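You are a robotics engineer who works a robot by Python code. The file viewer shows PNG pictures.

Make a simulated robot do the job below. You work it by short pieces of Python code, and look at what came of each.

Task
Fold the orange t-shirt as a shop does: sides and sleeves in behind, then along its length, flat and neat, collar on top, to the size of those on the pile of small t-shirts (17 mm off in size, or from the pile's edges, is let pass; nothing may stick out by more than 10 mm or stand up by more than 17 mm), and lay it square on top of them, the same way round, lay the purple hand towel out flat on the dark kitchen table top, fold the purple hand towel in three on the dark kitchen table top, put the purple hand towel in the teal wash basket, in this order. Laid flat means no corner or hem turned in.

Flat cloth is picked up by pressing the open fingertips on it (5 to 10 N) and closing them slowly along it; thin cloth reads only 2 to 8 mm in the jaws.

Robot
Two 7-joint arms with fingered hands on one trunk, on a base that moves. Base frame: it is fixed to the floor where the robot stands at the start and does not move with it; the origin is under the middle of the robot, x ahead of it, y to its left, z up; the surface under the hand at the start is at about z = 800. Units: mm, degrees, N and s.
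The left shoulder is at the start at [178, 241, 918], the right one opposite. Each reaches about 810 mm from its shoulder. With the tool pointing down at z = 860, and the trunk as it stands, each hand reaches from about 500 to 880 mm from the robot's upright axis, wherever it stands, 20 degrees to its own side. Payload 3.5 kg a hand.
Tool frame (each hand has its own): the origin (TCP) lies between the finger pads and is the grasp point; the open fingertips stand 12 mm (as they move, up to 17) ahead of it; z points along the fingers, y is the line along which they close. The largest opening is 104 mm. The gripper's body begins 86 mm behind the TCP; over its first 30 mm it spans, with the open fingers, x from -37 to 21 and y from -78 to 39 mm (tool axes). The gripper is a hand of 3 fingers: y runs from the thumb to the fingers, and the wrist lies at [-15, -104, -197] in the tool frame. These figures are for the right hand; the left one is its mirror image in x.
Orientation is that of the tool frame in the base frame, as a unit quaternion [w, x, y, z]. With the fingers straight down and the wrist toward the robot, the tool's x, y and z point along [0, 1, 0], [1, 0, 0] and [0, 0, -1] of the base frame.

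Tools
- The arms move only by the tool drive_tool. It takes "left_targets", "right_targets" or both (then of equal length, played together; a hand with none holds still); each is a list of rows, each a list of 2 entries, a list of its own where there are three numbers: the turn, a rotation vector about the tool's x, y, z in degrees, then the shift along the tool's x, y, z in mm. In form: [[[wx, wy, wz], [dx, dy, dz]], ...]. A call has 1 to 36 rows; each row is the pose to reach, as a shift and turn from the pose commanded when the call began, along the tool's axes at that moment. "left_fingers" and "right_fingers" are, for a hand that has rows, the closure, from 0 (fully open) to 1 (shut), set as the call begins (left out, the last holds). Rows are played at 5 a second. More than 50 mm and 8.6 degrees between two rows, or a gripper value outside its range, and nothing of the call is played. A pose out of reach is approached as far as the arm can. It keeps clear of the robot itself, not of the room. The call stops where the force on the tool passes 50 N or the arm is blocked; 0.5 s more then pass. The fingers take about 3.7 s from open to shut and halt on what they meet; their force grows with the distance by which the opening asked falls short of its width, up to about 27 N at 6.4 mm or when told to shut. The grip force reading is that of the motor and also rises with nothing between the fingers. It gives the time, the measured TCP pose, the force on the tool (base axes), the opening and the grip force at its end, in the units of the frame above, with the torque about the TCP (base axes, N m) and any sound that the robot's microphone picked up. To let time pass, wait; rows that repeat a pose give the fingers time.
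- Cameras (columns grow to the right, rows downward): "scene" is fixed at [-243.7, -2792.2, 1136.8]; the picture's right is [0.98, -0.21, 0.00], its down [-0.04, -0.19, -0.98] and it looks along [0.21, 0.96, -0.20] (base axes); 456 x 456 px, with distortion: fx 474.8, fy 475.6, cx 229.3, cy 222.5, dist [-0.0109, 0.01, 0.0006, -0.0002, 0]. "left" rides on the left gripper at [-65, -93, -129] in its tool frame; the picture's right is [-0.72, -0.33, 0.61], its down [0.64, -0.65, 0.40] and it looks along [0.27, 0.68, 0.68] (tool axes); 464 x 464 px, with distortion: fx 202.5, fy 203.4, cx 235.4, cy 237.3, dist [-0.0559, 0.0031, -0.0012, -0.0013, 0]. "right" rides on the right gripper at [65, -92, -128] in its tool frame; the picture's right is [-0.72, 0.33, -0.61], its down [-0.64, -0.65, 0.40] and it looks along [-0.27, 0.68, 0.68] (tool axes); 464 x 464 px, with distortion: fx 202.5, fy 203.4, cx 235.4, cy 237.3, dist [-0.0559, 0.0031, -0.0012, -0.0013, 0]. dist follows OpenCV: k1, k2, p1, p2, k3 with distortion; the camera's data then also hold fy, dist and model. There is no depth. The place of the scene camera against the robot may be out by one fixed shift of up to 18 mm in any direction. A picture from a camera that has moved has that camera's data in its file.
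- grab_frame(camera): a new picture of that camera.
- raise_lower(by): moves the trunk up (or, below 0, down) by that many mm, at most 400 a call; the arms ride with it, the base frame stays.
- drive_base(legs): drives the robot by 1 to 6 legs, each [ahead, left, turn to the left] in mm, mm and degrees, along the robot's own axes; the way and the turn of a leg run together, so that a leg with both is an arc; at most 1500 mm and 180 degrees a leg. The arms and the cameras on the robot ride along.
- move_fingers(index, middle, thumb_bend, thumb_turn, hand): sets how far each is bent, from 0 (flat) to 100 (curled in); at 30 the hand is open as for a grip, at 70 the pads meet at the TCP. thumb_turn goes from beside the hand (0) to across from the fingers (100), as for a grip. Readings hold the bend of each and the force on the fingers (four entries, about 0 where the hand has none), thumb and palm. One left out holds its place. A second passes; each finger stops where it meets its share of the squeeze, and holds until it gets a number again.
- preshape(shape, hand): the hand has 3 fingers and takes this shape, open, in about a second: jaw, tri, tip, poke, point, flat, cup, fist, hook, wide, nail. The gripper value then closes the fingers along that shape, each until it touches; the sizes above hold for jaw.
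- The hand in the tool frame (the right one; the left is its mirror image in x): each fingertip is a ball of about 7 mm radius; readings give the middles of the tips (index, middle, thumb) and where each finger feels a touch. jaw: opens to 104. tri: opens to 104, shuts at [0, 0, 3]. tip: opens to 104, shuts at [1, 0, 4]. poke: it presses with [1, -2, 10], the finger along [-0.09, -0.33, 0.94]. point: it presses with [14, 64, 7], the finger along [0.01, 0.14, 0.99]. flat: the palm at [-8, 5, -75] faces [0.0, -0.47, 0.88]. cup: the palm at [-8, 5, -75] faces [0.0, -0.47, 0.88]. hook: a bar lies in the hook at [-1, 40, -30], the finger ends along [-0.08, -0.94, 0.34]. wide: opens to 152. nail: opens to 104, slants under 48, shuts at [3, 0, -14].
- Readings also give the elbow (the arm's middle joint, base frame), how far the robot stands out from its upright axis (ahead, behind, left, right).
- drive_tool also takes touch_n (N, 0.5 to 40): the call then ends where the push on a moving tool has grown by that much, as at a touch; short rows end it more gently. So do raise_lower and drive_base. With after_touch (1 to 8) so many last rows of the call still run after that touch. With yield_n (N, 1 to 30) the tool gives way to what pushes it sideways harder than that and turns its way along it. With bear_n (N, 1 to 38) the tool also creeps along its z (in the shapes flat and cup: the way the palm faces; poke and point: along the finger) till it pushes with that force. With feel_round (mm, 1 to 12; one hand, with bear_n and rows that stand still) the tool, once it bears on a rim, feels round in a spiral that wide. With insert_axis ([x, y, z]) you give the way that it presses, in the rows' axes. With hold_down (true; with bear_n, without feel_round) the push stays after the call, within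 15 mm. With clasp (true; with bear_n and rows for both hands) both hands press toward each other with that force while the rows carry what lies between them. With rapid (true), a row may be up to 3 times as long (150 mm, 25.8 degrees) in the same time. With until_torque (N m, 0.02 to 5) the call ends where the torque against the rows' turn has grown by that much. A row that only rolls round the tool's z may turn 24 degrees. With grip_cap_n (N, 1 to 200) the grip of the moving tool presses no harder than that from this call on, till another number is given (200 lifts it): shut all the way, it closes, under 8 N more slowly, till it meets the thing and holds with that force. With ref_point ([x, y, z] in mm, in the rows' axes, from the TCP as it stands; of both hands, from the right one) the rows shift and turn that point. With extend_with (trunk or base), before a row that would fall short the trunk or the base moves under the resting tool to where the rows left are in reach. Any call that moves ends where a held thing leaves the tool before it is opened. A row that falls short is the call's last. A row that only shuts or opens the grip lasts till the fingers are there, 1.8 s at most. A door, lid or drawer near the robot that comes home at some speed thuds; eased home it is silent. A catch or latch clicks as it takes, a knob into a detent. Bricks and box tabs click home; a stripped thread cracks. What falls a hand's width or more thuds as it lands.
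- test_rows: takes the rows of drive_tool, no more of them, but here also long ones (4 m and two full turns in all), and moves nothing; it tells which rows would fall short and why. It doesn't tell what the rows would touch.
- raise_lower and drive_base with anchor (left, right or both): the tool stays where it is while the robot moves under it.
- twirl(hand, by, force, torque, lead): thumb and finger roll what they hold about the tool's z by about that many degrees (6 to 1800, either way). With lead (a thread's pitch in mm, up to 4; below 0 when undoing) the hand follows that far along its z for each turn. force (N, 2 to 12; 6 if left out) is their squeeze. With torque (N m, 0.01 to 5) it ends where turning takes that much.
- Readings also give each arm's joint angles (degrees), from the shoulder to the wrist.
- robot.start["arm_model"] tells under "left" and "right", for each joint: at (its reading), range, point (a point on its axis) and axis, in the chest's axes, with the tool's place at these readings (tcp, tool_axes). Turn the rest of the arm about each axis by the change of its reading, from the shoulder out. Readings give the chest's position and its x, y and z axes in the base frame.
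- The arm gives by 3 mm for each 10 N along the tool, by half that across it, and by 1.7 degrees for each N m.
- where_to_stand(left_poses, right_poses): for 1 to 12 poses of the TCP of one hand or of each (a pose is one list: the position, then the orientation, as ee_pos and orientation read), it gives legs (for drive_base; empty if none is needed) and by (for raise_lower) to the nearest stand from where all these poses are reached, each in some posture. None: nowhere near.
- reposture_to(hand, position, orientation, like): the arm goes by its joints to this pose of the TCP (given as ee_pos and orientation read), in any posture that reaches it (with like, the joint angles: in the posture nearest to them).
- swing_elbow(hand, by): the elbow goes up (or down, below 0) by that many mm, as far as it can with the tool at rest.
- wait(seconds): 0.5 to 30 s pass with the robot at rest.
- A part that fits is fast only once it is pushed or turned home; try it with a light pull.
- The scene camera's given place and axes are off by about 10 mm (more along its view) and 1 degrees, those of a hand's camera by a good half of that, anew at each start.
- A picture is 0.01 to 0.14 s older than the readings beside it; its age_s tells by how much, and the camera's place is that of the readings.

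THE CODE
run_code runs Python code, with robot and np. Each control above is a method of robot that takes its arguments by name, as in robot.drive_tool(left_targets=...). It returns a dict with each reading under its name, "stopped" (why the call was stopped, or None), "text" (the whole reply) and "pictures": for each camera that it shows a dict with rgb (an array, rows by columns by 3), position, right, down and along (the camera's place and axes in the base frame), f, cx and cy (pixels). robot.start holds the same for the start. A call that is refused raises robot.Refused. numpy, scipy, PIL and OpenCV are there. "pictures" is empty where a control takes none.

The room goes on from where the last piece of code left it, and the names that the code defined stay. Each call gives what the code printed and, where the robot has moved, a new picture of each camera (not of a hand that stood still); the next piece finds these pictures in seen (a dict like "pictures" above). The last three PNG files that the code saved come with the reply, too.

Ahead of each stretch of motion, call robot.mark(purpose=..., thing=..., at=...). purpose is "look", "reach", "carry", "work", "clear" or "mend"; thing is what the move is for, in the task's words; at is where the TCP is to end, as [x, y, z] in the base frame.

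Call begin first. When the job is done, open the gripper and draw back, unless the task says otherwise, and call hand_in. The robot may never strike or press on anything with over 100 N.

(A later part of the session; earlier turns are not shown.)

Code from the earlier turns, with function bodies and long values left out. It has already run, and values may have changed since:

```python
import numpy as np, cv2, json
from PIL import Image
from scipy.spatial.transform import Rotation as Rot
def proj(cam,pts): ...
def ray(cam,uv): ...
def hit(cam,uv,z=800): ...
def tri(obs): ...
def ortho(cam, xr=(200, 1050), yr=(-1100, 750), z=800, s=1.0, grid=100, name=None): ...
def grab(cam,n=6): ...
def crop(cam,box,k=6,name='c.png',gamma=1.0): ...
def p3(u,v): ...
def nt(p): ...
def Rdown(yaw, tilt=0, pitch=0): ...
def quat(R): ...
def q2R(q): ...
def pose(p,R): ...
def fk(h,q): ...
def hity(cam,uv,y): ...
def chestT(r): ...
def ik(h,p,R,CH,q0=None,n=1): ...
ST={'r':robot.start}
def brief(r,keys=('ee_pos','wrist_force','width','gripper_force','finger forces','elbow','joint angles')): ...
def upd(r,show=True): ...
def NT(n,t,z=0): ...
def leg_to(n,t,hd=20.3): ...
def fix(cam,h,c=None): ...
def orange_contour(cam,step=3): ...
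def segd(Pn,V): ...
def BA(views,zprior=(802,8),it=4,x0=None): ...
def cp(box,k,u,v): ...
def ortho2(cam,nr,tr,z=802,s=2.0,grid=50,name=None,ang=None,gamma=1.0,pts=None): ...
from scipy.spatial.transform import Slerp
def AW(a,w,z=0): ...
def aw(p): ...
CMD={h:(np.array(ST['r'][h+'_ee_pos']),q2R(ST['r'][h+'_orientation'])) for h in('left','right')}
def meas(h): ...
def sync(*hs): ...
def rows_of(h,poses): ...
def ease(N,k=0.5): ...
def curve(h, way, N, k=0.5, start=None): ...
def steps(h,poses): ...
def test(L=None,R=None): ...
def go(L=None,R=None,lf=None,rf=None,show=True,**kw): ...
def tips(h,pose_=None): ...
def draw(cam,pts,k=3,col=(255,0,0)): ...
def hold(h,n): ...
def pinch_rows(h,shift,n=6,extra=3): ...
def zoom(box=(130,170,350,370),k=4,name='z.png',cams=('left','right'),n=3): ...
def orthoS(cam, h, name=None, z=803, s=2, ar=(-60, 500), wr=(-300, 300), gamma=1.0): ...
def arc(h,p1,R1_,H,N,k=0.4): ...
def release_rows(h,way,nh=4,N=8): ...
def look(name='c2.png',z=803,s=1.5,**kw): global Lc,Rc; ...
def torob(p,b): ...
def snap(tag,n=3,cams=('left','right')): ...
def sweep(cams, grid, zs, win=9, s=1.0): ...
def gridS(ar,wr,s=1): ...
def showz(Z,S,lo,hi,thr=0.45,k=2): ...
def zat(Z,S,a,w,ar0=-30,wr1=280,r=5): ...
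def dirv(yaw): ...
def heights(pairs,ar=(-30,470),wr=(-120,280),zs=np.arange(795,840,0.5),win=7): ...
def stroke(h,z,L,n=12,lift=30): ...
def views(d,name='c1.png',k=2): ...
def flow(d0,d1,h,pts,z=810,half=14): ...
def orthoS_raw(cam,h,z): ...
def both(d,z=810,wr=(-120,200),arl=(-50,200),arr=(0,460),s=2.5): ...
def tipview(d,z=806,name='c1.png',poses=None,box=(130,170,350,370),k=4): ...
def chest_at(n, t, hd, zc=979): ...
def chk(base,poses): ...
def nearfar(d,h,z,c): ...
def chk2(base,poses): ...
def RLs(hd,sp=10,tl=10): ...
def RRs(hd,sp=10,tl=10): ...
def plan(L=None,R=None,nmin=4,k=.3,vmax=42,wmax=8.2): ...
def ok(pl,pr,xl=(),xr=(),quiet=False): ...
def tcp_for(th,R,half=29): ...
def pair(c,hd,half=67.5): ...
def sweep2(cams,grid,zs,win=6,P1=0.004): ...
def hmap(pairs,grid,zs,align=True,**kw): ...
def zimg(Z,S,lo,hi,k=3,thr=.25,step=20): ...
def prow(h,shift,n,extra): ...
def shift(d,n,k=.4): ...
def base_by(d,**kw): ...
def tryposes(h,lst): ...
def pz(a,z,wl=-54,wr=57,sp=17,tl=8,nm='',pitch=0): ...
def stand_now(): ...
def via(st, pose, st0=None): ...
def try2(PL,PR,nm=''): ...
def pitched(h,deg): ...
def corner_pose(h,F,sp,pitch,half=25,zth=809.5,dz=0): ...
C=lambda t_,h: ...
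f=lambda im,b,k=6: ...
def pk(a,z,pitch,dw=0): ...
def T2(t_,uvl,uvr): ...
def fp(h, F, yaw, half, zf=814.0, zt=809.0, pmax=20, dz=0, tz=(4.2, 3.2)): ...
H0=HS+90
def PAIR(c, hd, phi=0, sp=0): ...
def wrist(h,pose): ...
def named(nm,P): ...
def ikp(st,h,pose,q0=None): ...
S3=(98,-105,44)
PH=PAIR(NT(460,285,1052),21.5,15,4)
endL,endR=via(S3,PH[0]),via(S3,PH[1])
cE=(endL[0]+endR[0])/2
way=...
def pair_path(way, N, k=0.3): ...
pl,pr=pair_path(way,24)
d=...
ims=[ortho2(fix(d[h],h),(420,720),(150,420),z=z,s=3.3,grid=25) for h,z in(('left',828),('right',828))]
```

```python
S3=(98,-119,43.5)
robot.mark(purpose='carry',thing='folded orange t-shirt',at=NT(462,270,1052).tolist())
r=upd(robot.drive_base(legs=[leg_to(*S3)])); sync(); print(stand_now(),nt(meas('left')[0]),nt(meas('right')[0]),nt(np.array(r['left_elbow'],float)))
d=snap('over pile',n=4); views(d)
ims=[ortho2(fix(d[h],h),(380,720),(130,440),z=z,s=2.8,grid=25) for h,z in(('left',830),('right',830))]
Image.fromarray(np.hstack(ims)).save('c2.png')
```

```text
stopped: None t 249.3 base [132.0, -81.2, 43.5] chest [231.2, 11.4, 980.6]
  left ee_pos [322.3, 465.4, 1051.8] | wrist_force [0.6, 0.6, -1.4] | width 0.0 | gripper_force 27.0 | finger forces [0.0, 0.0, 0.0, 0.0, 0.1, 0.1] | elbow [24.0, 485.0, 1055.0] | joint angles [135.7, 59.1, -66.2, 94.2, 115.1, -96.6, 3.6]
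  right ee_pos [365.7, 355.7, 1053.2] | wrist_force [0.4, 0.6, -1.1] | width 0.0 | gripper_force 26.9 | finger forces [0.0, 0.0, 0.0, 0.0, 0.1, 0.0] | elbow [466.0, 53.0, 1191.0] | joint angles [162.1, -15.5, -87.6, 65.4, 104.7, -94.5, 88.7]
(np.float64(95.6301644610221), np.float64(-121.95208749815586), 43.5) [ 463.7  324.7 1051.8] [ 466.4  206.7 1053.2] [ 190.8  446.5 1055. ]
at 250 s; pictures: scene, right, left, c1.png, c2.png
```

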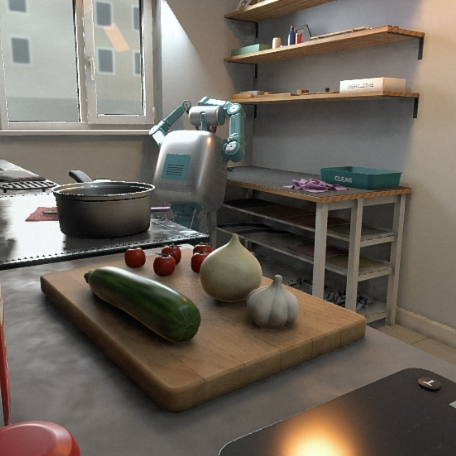

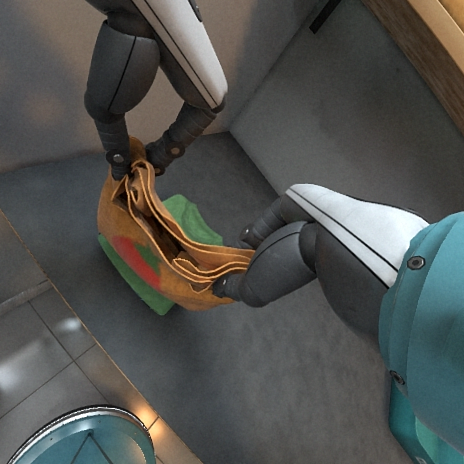

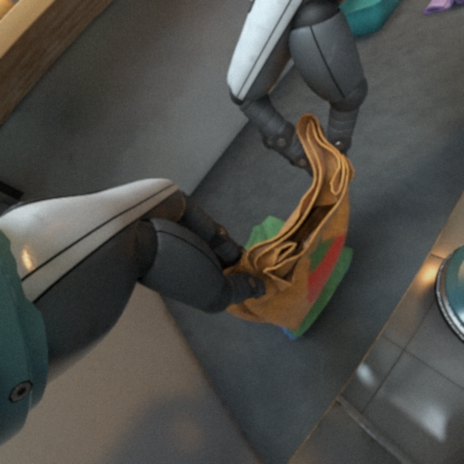

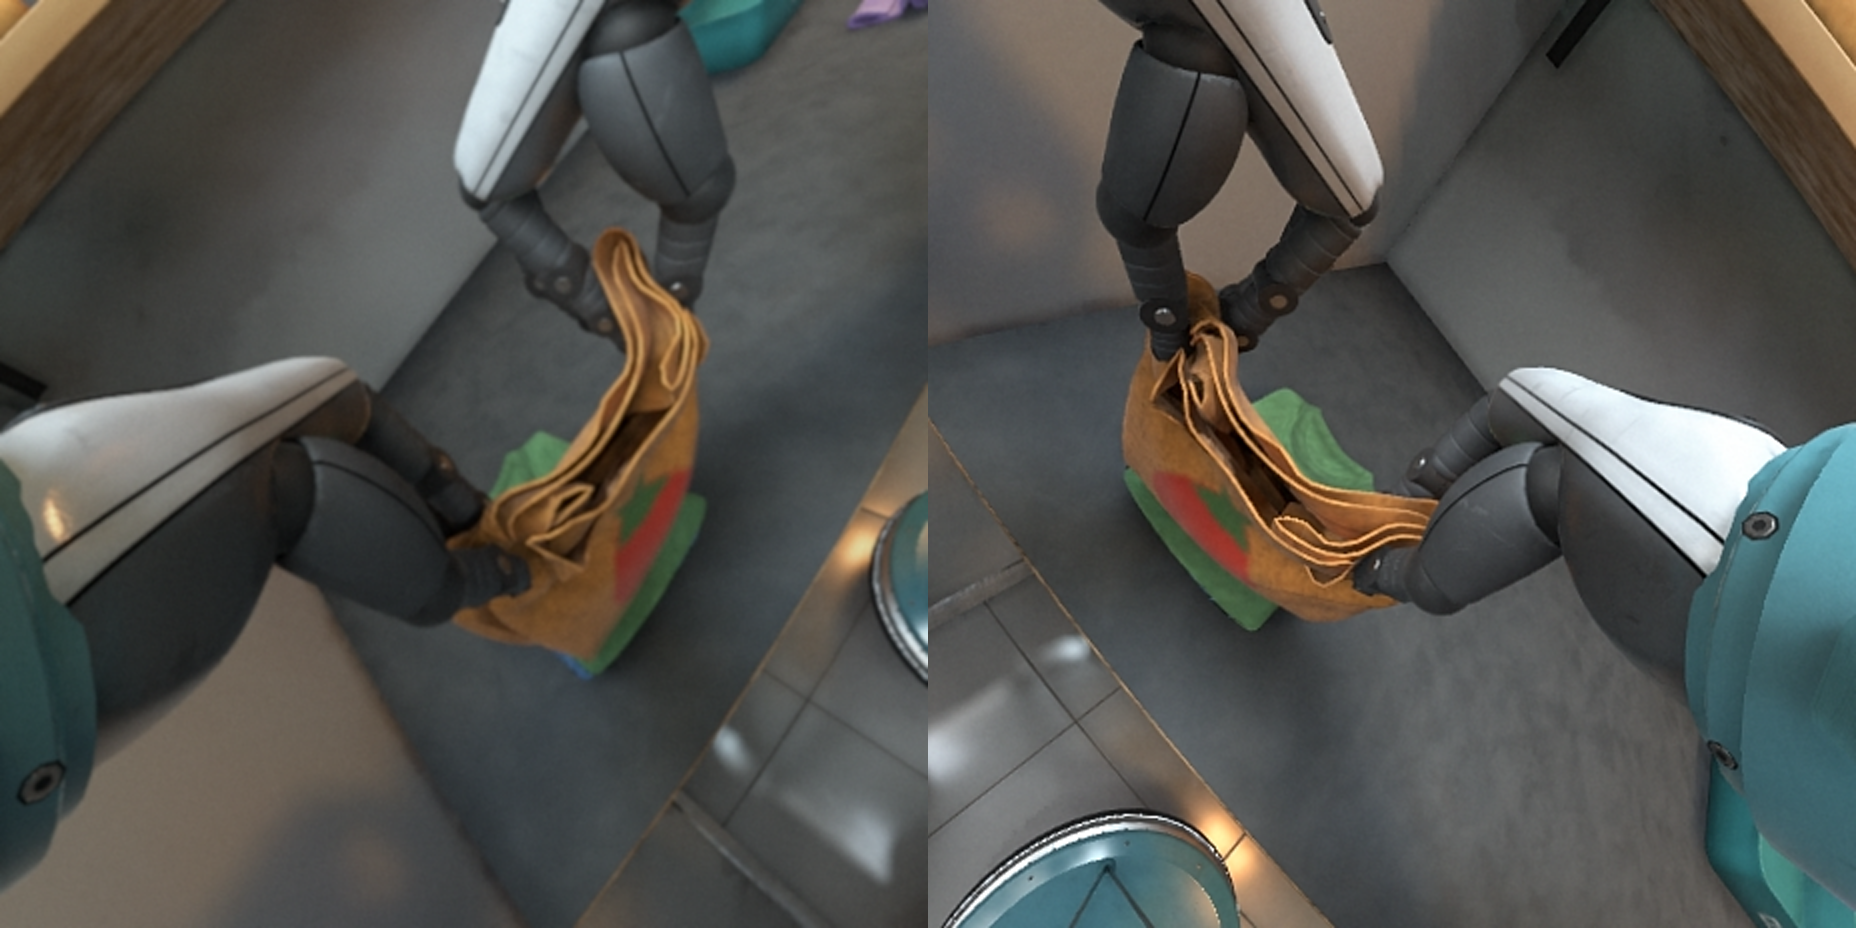

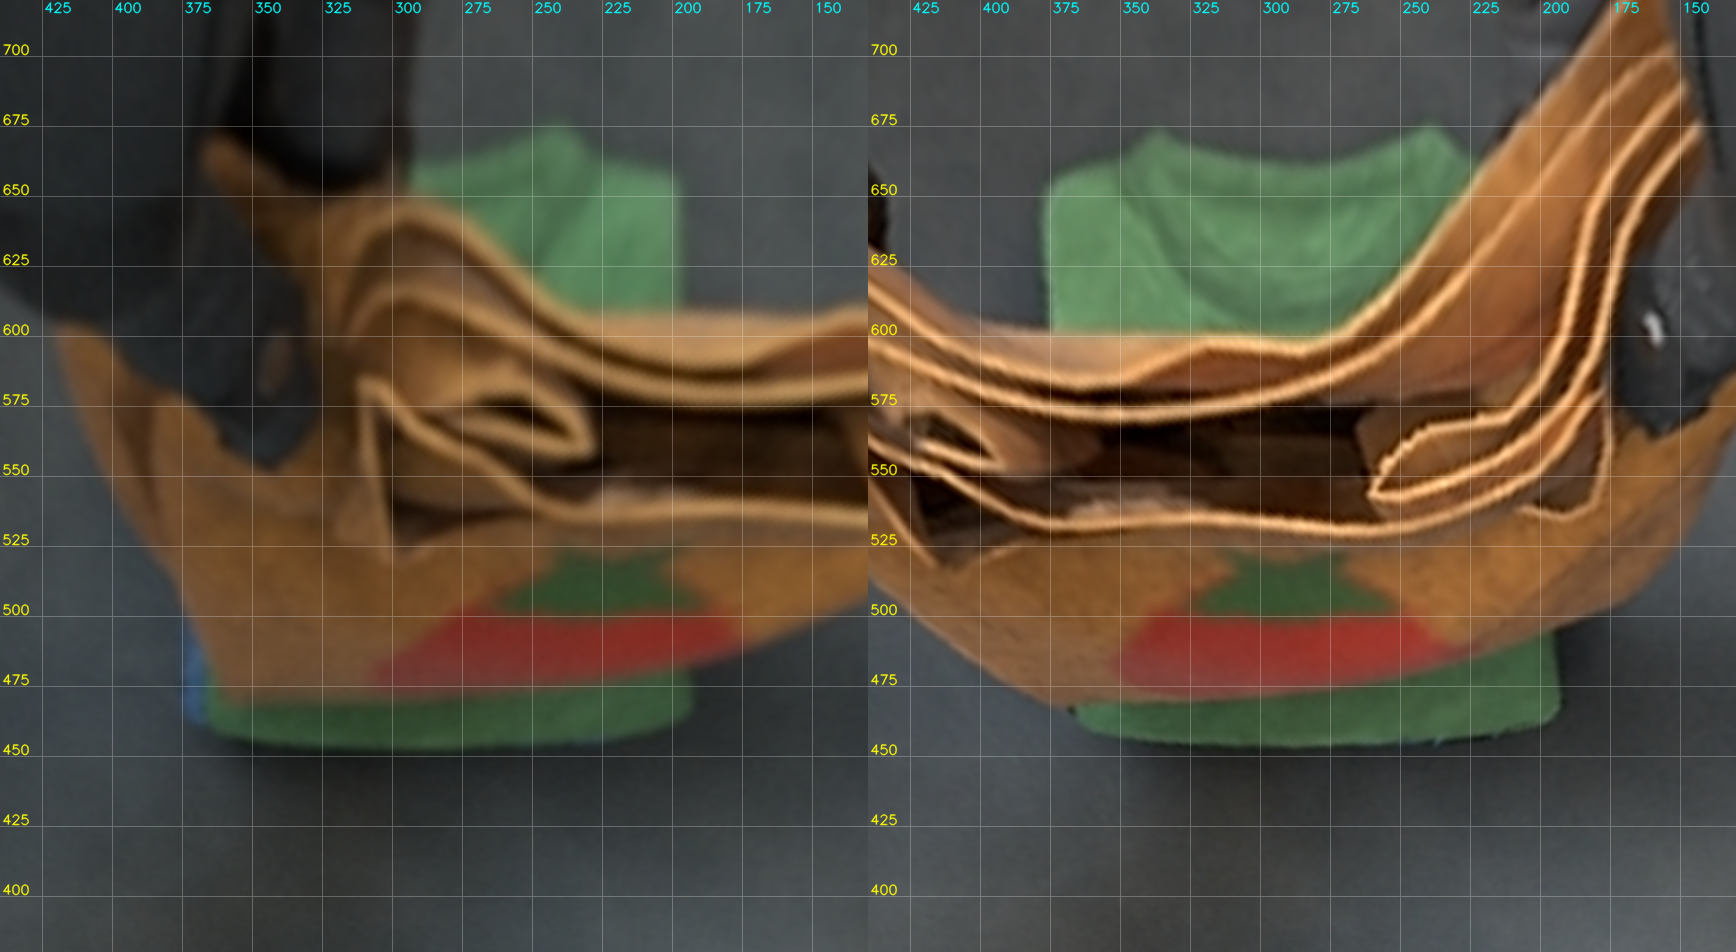

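```python
d=snap('pre_lay',3,cams=('left','right','scene'))
print(d.keys())
views(d)
crop(d['scene'],(100,100,356,300),4,'c2.png')
```

```text
dict_keys(['left', 'right', 'scene', 'tag', 'r'])
at 250 s; pictures: c1.png, c2.png
```

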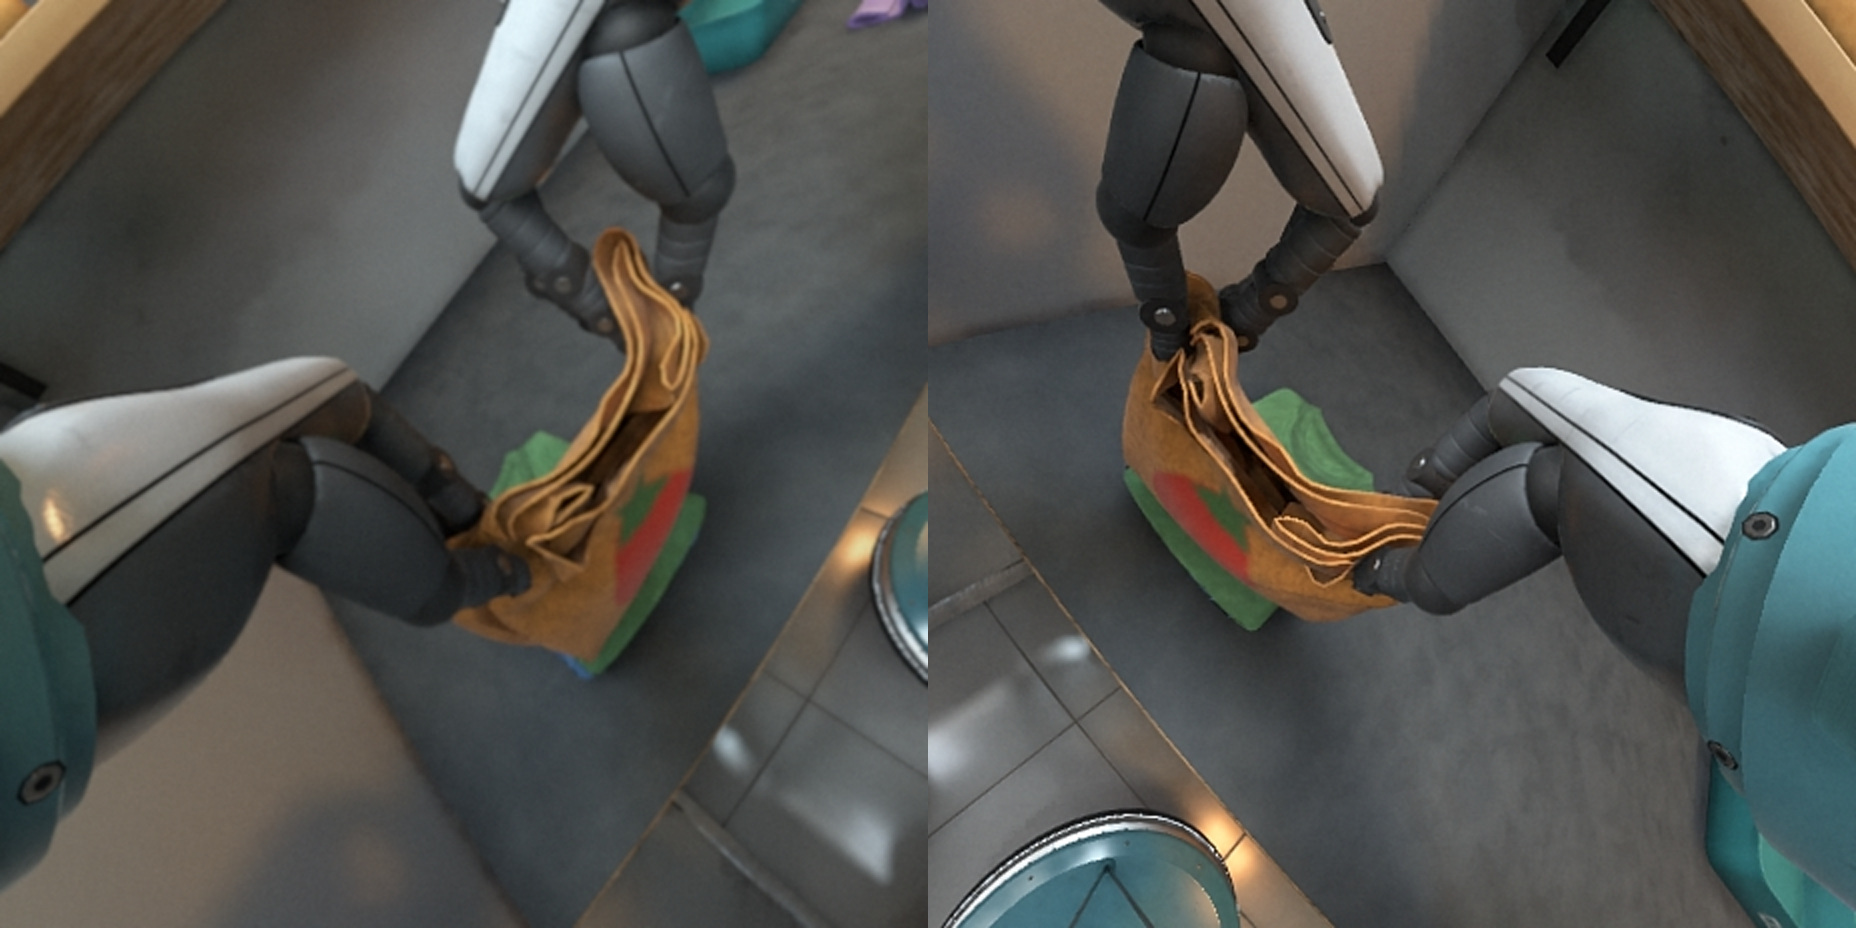

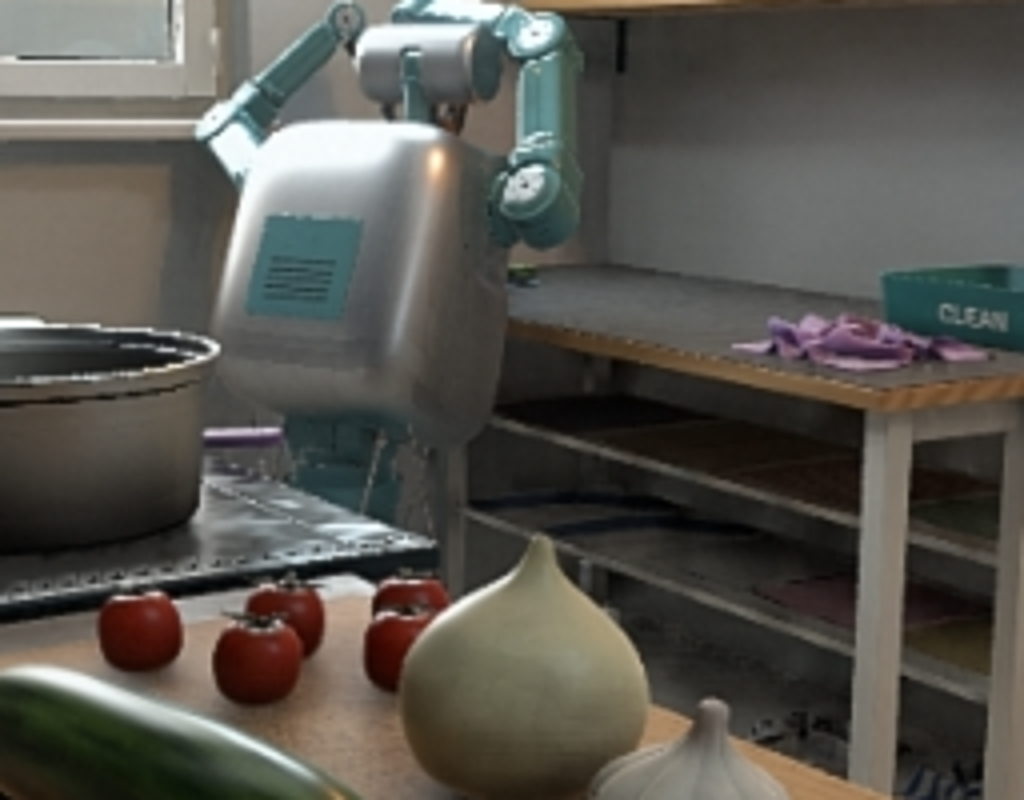

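```python
st=stand_now(); print(st, ST['r']['chest position'] if 'chest position' in ST['r'] else [k for k in ST['r'].keys()])
for c,phi in [((462,284,1020),18),((520,285,1000),30),((570,285,970),40),((605,286,920),45),((622,286,868),45),((622,286,868),55),((622,286,868),65),((675,286,875),25)]:
    P=PAIR(NT(*c),21.5,phi,6)
    out=[]
    for h,p in zip(('left','right'),P):
        e,q,el=ikp(st,h,p); out.append(f"{h[0]} e{e:.0f} q{np.round(q).astype(int).tolist()} el{np.round(el).astype(int).tolist()} wr{np.round(nt(wrist(h,p))).astype(int).tolist()}")
    print(c,phi,' | '.join(out))
```

```text
(np.float64(95.6301644610221), np.float64(-121.95208749815586), 43.5) [231.2, 11.4, 980.6]
(462, 284, 1020) 18 l e0 q[133, 61, -68, 95, 114, -97, 1] el[184, 451, 1042] wr[394, 412, 1222] | r e0 q[158, -18, -89, 65, 104, -92, 90] el[461, -98, 1174] wr[394, 169, 1224]
(520, 285, 1000) 30 l e0 q[132, 46, -74, 74, 111, -103, -2] el[261, 424, 1058] wr[495, 413, 1212] | r e0 q[148, -14, -90, 56, 107, -91, 80] el[503, -99, 1141] wr[496, 171, 1214]
(570, 285, 970) 40 l e0 q[130, 30, -77, 50, 107, -109, -11] el[333, 377, 1061] wr[582, 414, 1182] | r e0 q[139, -14, -90, 42, 108, -92, 69] el[524, -89, 1103] wr[583, 172, 1186]
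(605, 286, 920) 45 l e0 q[126, 16, -82, 25, 103, -109, -23] el[384, 325, 1049] wr[636, 416, 1130] | r e0 q[132, -15, -91, 34, 107, -90, 61] el[534, -79, 1067] wr[637, 173, 1134]
(622, 286, 868) 45 l e0 q[121, 13, -82, 20, 102, -105, -28] el[399, 312, 1024] wr[653, 416, 1078] | r e0 q[126, -13, -93, 37, 105, -85, 61] el[549, -83, 1041] wr[654, 173, 1082]
(622, 286, 868) 55 l e25 q[120, 7, -72, 11, 88, -112, -29] el[412, 287, 1022] wr[689, 416, 1069] | r e5 q[121, -23, -69, 11, 87, -95, 48] el[516, -48, 1024] wr[691, 174, 1073]
(622, 286, 868) 65 l e50 q[121, 6, -101, 11, 114, -115, -27] el[415, 282, 1016] wr[723, 417, 1054] | r e22 q[121, -20, -85, 11, 111, -96, 48] el[527, -56, 1016] wr[725, 174, 1059]
(675, 286, 875) 25 l e0 q[119, 23, -75, 41, 100, -86, -22] el[367, 358, 1012] wr[632, 414, 1084] | r e0 q[128, -10, -95, 46, 87, -79, 66] el[557, -96, 1051] wr[632, 171, 1086]
at 250 s; pictures: none, as the robot has not moved
```

```python
robot.mark(purpose='carry',thing='orange t-shirt',at=NT(622,286,868).tolist())
pl,pr=pair_path([PAIR(NT(466,284,1026),21.5,19,7)],4)
if ok(pl,pr): r=go(pl,pr)
print(nt(meas('left')[0]),nt(meas('right')[0]),nt(np.array(ST['r']['left_elbow'])) if 'left_elbow' in ST['r'] else list(ST['r'].keys()))
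d=snap('lay1',3); views(d)
```

```text
every row is in reach
stopped: None t 251.9 base [131.9, -80.7, 43.5] chest [231.0, 12.3, 980.5]
  left ee_pos [316.3, 483.5, 1026.0] | wrist_force [-0.2, -0.8, -1.6] | width 0.0 | gripper_force 27.0 | finger forces [0.0, 0.1, 0.0, 0.0, 0.0, 0.0] | elbow [25.0, 488.0, 1047.0] | joint angles [133.1, 59.6, -67.6, 92.5, 114.0, -98.4, 1.5]
  right ee_pos [361.5, 373.7, 1025.3] | wrist_force [0.0, 0.4, 0.3] | width 0.0 | gripper_force 27.4 | finger forces [0.0, 0.0, 0.0, 0.0, 0.1, 0.1] | elbow [471.0, 69.0, 1174.0] | joint angles [157.6, -17.2, -88.3, 63.6, 104.2, -92.2, 89.4]
[ 464.4  343.7 1026. ] [ 468.7  225.1 1025.3] [ 192.8  449.  1047. ]
at 252 s; pictures: scene, right, left, c1.png
```

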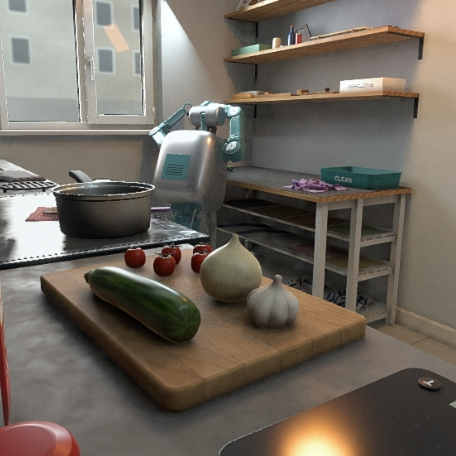

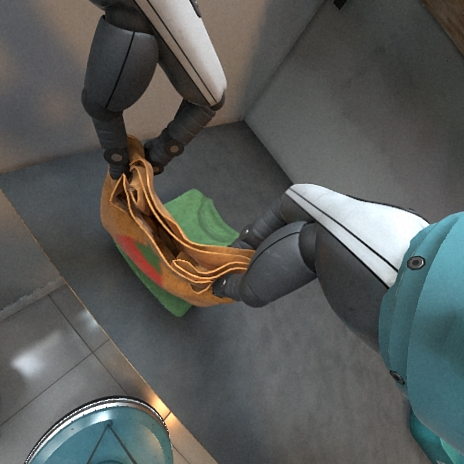

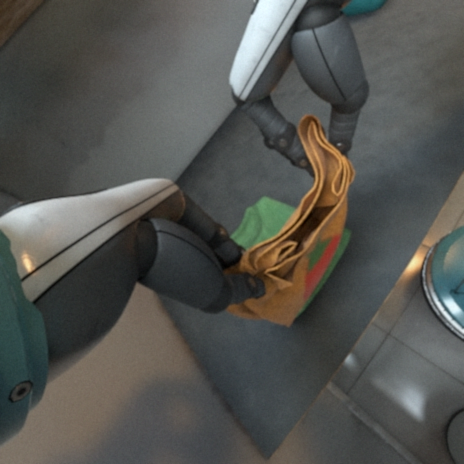

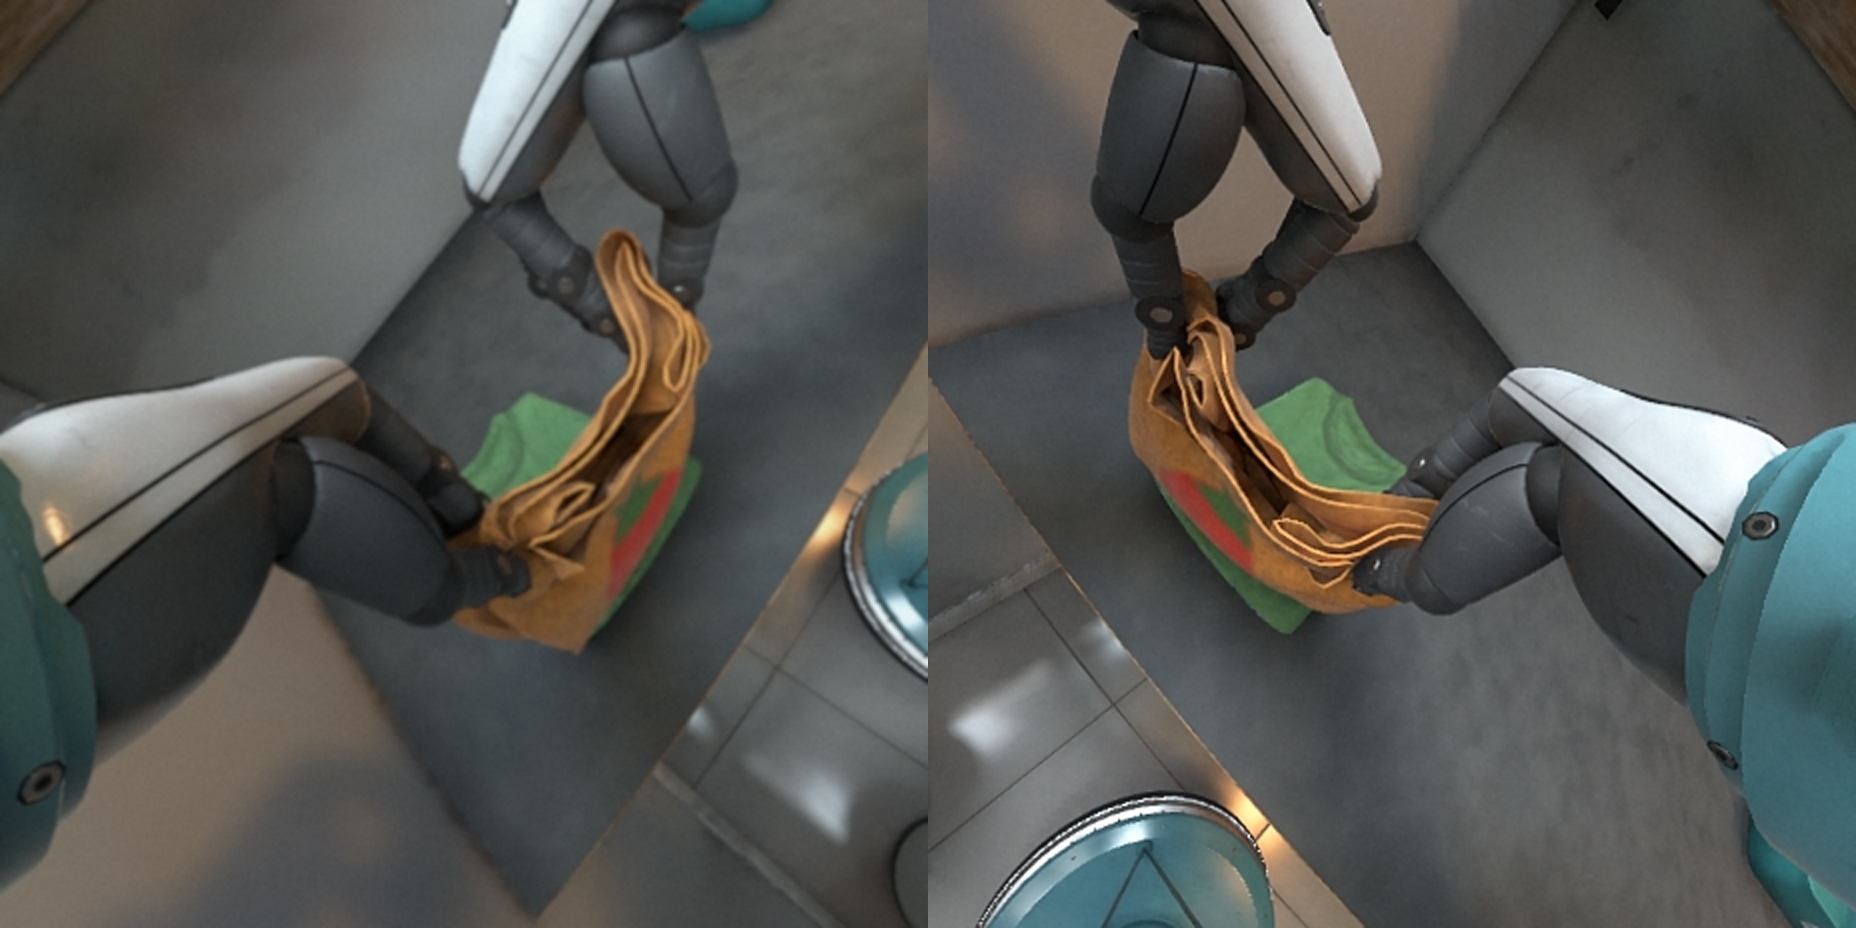

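```python
cl=fix(d['left'],'left');cr=fix(d['right'],'right')
for z in(835,845,860,880): print(z,nt(hit(cl,(290,325.5),z)))
print(nt(cl['position']),nt(cr['position']))
a=ortho2(cl,(380,720),(130,440),z=832,s=2.5); b=ortho2(cr,(380,720),(130,440),z=832,s=2.5)
Image.fromarray(np.hstack([a,b])).save('c1.png')
zoom(box=(200,170,380,350),k=5,name='c2.png',cams=('left',))
```

```text
835 [[456. 374. 835.]]
845 [[453.7 372.8 845. ]]
860 [[450.1 371.  860. ]]
880 [[445.4 368.5 880. ]]
[ 377.8  333.3 1167.7] [ 376.7  246.4 1174.9]
at 252 s; pictures: c1.png, c2.png
```

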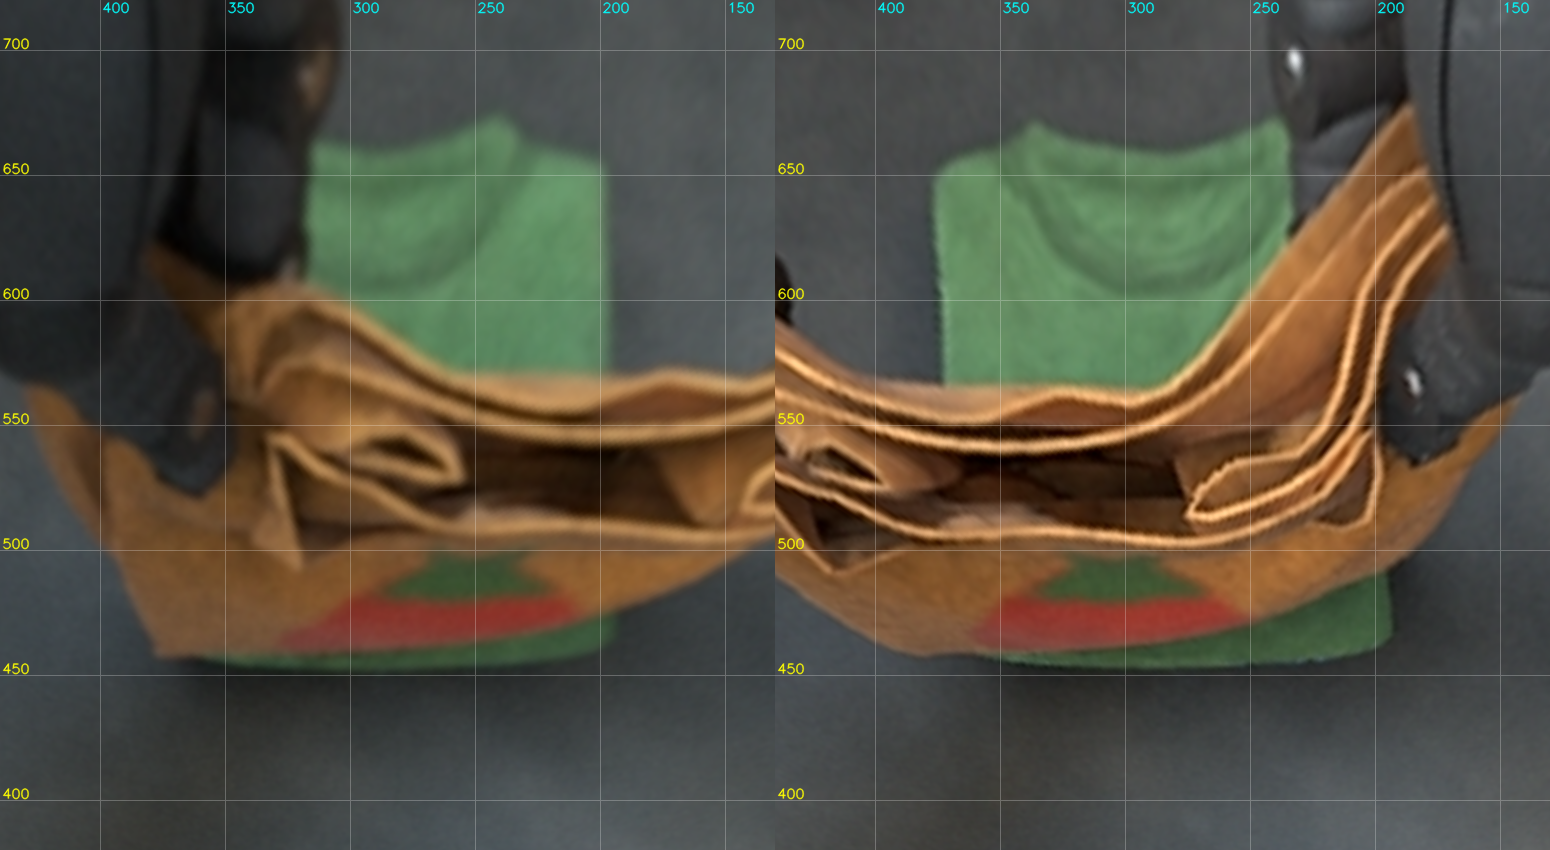

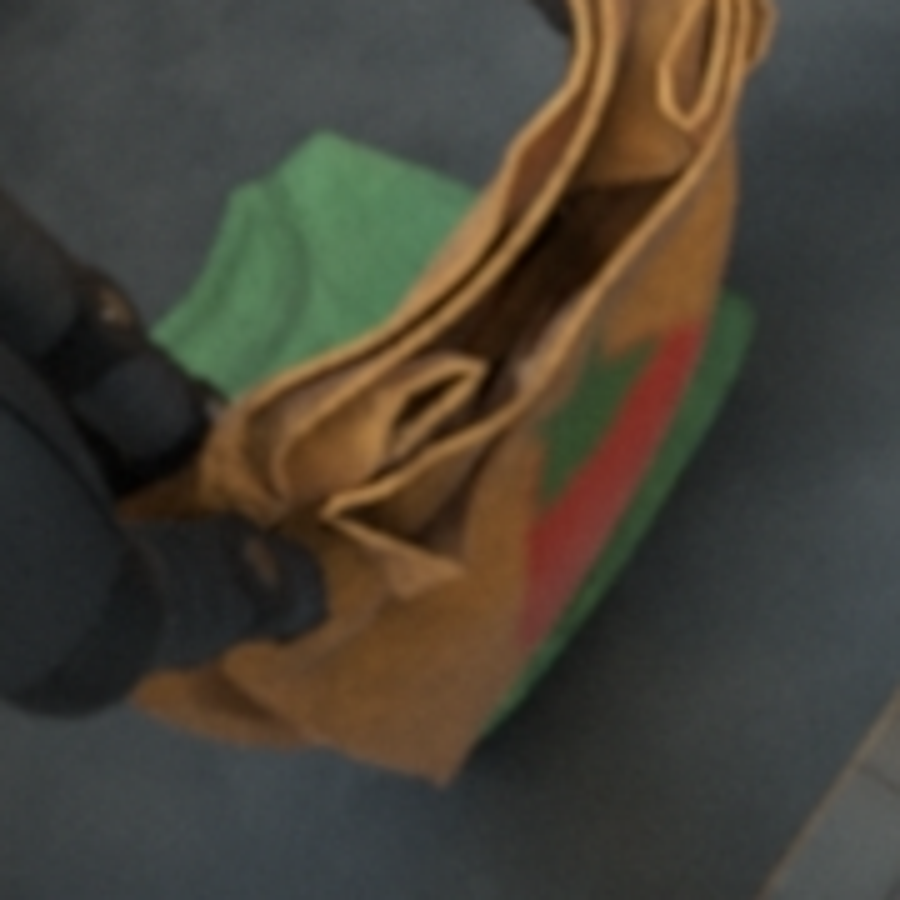

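```python
sc=grab('scene',8)
crop(sc,(195,130,275,190),12,'c2.png',gamma=0.7)
print(proj(sc,np.array([NT(455,195,845),NT(490,195,845),NT(520,195,845),NT(660,195,830)])))
# stereo of hanging packet: depth along n for the print face
ts=np.arange(400,170,-1.); zs=np.arange(1060,830,-1.)
```

```text
[[217.  170.6]
 [221.4 170.4]
 [225.2 170.1]
 [242.3 171.3]]
at 252 s; pictures: c2.png
```

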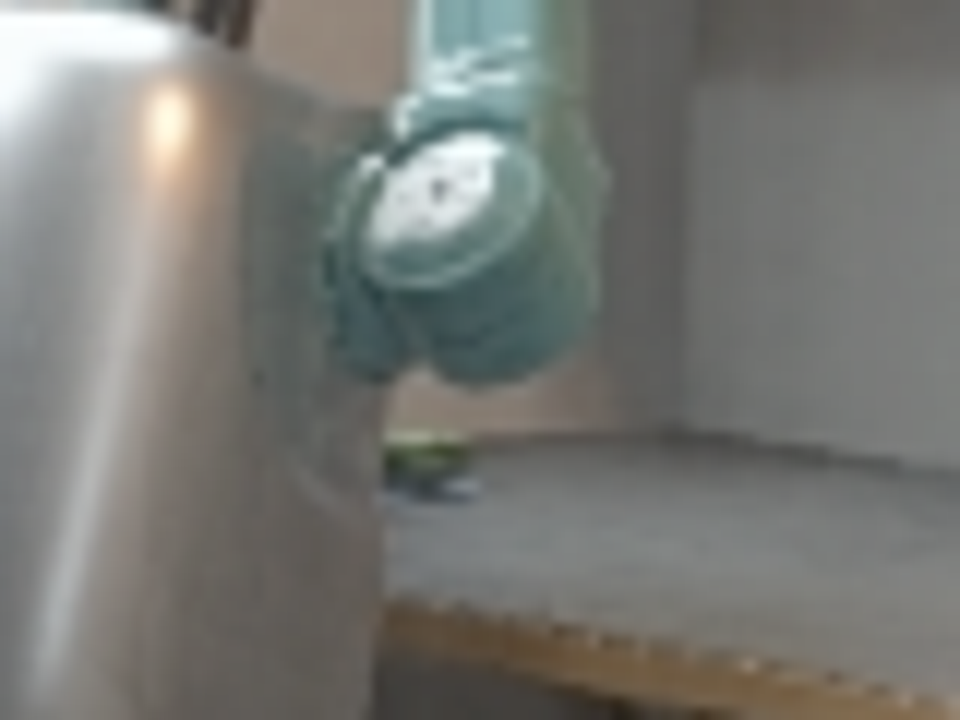

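```python
way=[PAIR(NT(450,284,1016),16,28,7),PAIR(NT(487,284,996),18,33,7),PAIR(NT(540,284.5,960),21.5,40,7)]
for P in way:
    out=[]
    for h,p in zip(('left','right'),P):
        e,q,el=ikp(st,h,p); out.append(f"{h[0]} e{e:.0f} q{np.round(q).astype(int).tolist()} el{np.round(el).astype(int).tolist()}")
    print(' | '.join(out))
pl,pr=pair_path(way,12)
print(steps('left',pl),steps('right',pr))
if ok(pl,pr): 
    r=go(pl,pr)
    d=snap('lay2',3); views(d)
    cl=fix(d['left'],'left');cr=fix(d['right'],'right')
    a=ortho2(cl,(380,720),(130,440),z=840,s=2.5); b=ortho2(cr,(380,720),(130,440),z=840,s=2.5)
    Image.fromarray(np.hstack([a,b])).save('c2.png')
```

```text
l e0 q[134, 55, -71, 86, 117, -106, -3] el[212, 443, 1053] | r e0 q[156, -18, -87, 61, 109, -94, 95] el[468, -93, 1164]
l e0 q[132, 49, -74, 78, 114, -106, -3] el[248, 431, 1055] | r e0 q[149, -14, -88, 60, 109, -91, 89] el[499, -99, 1145]
l e0 q[128, 38, -77, 64, 110, -107, -5] el[301, 405, 1049] | r e0 q[140, -12, -90, 53, 108, -89, 77] el[532, -100, 1107]
(np.float64(17.0695514422504), np.float64(3.1466623269304823)) (np.float64(18.706025011658024), np.float64(3.1466623269304814))
every row is in reach
stopped: None t 254.9 base [131.9, -80.7, 43.5] chest [230.9, 12.4, 980.2]
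  left ee_pos [385.0, 509.9, 960.9] | wrist_force [-0.7, -0.7, -4.1] | width 0.0 | gripper_force 26.9 | finger forces [0.0, 0.1, 0.1, 0.0, 0.1, 0.0] | elbow [141.0, 486.0, 1051.0] | joint angles [128.5, 38.3, -77.9, 64.3, 109.8, -107.1, -5.1]
  right ee_pos [430.2, 399.4, 959.1] | wrist_force [1.2, 0.2, -0.2] | width 0.0 | gripper_force 26.8 | finger forces [0.1, 0.0, 0.1, 0.0, 0.0, 0.1] | elbow [535.0, 91.0, 1109.0] | joint angles [140.0, -11.5, -90.1, 54.0, 108.8, -88.7, 77.0]
at 256 s; pictures: scene, right, left, c1.png, c2.png
```

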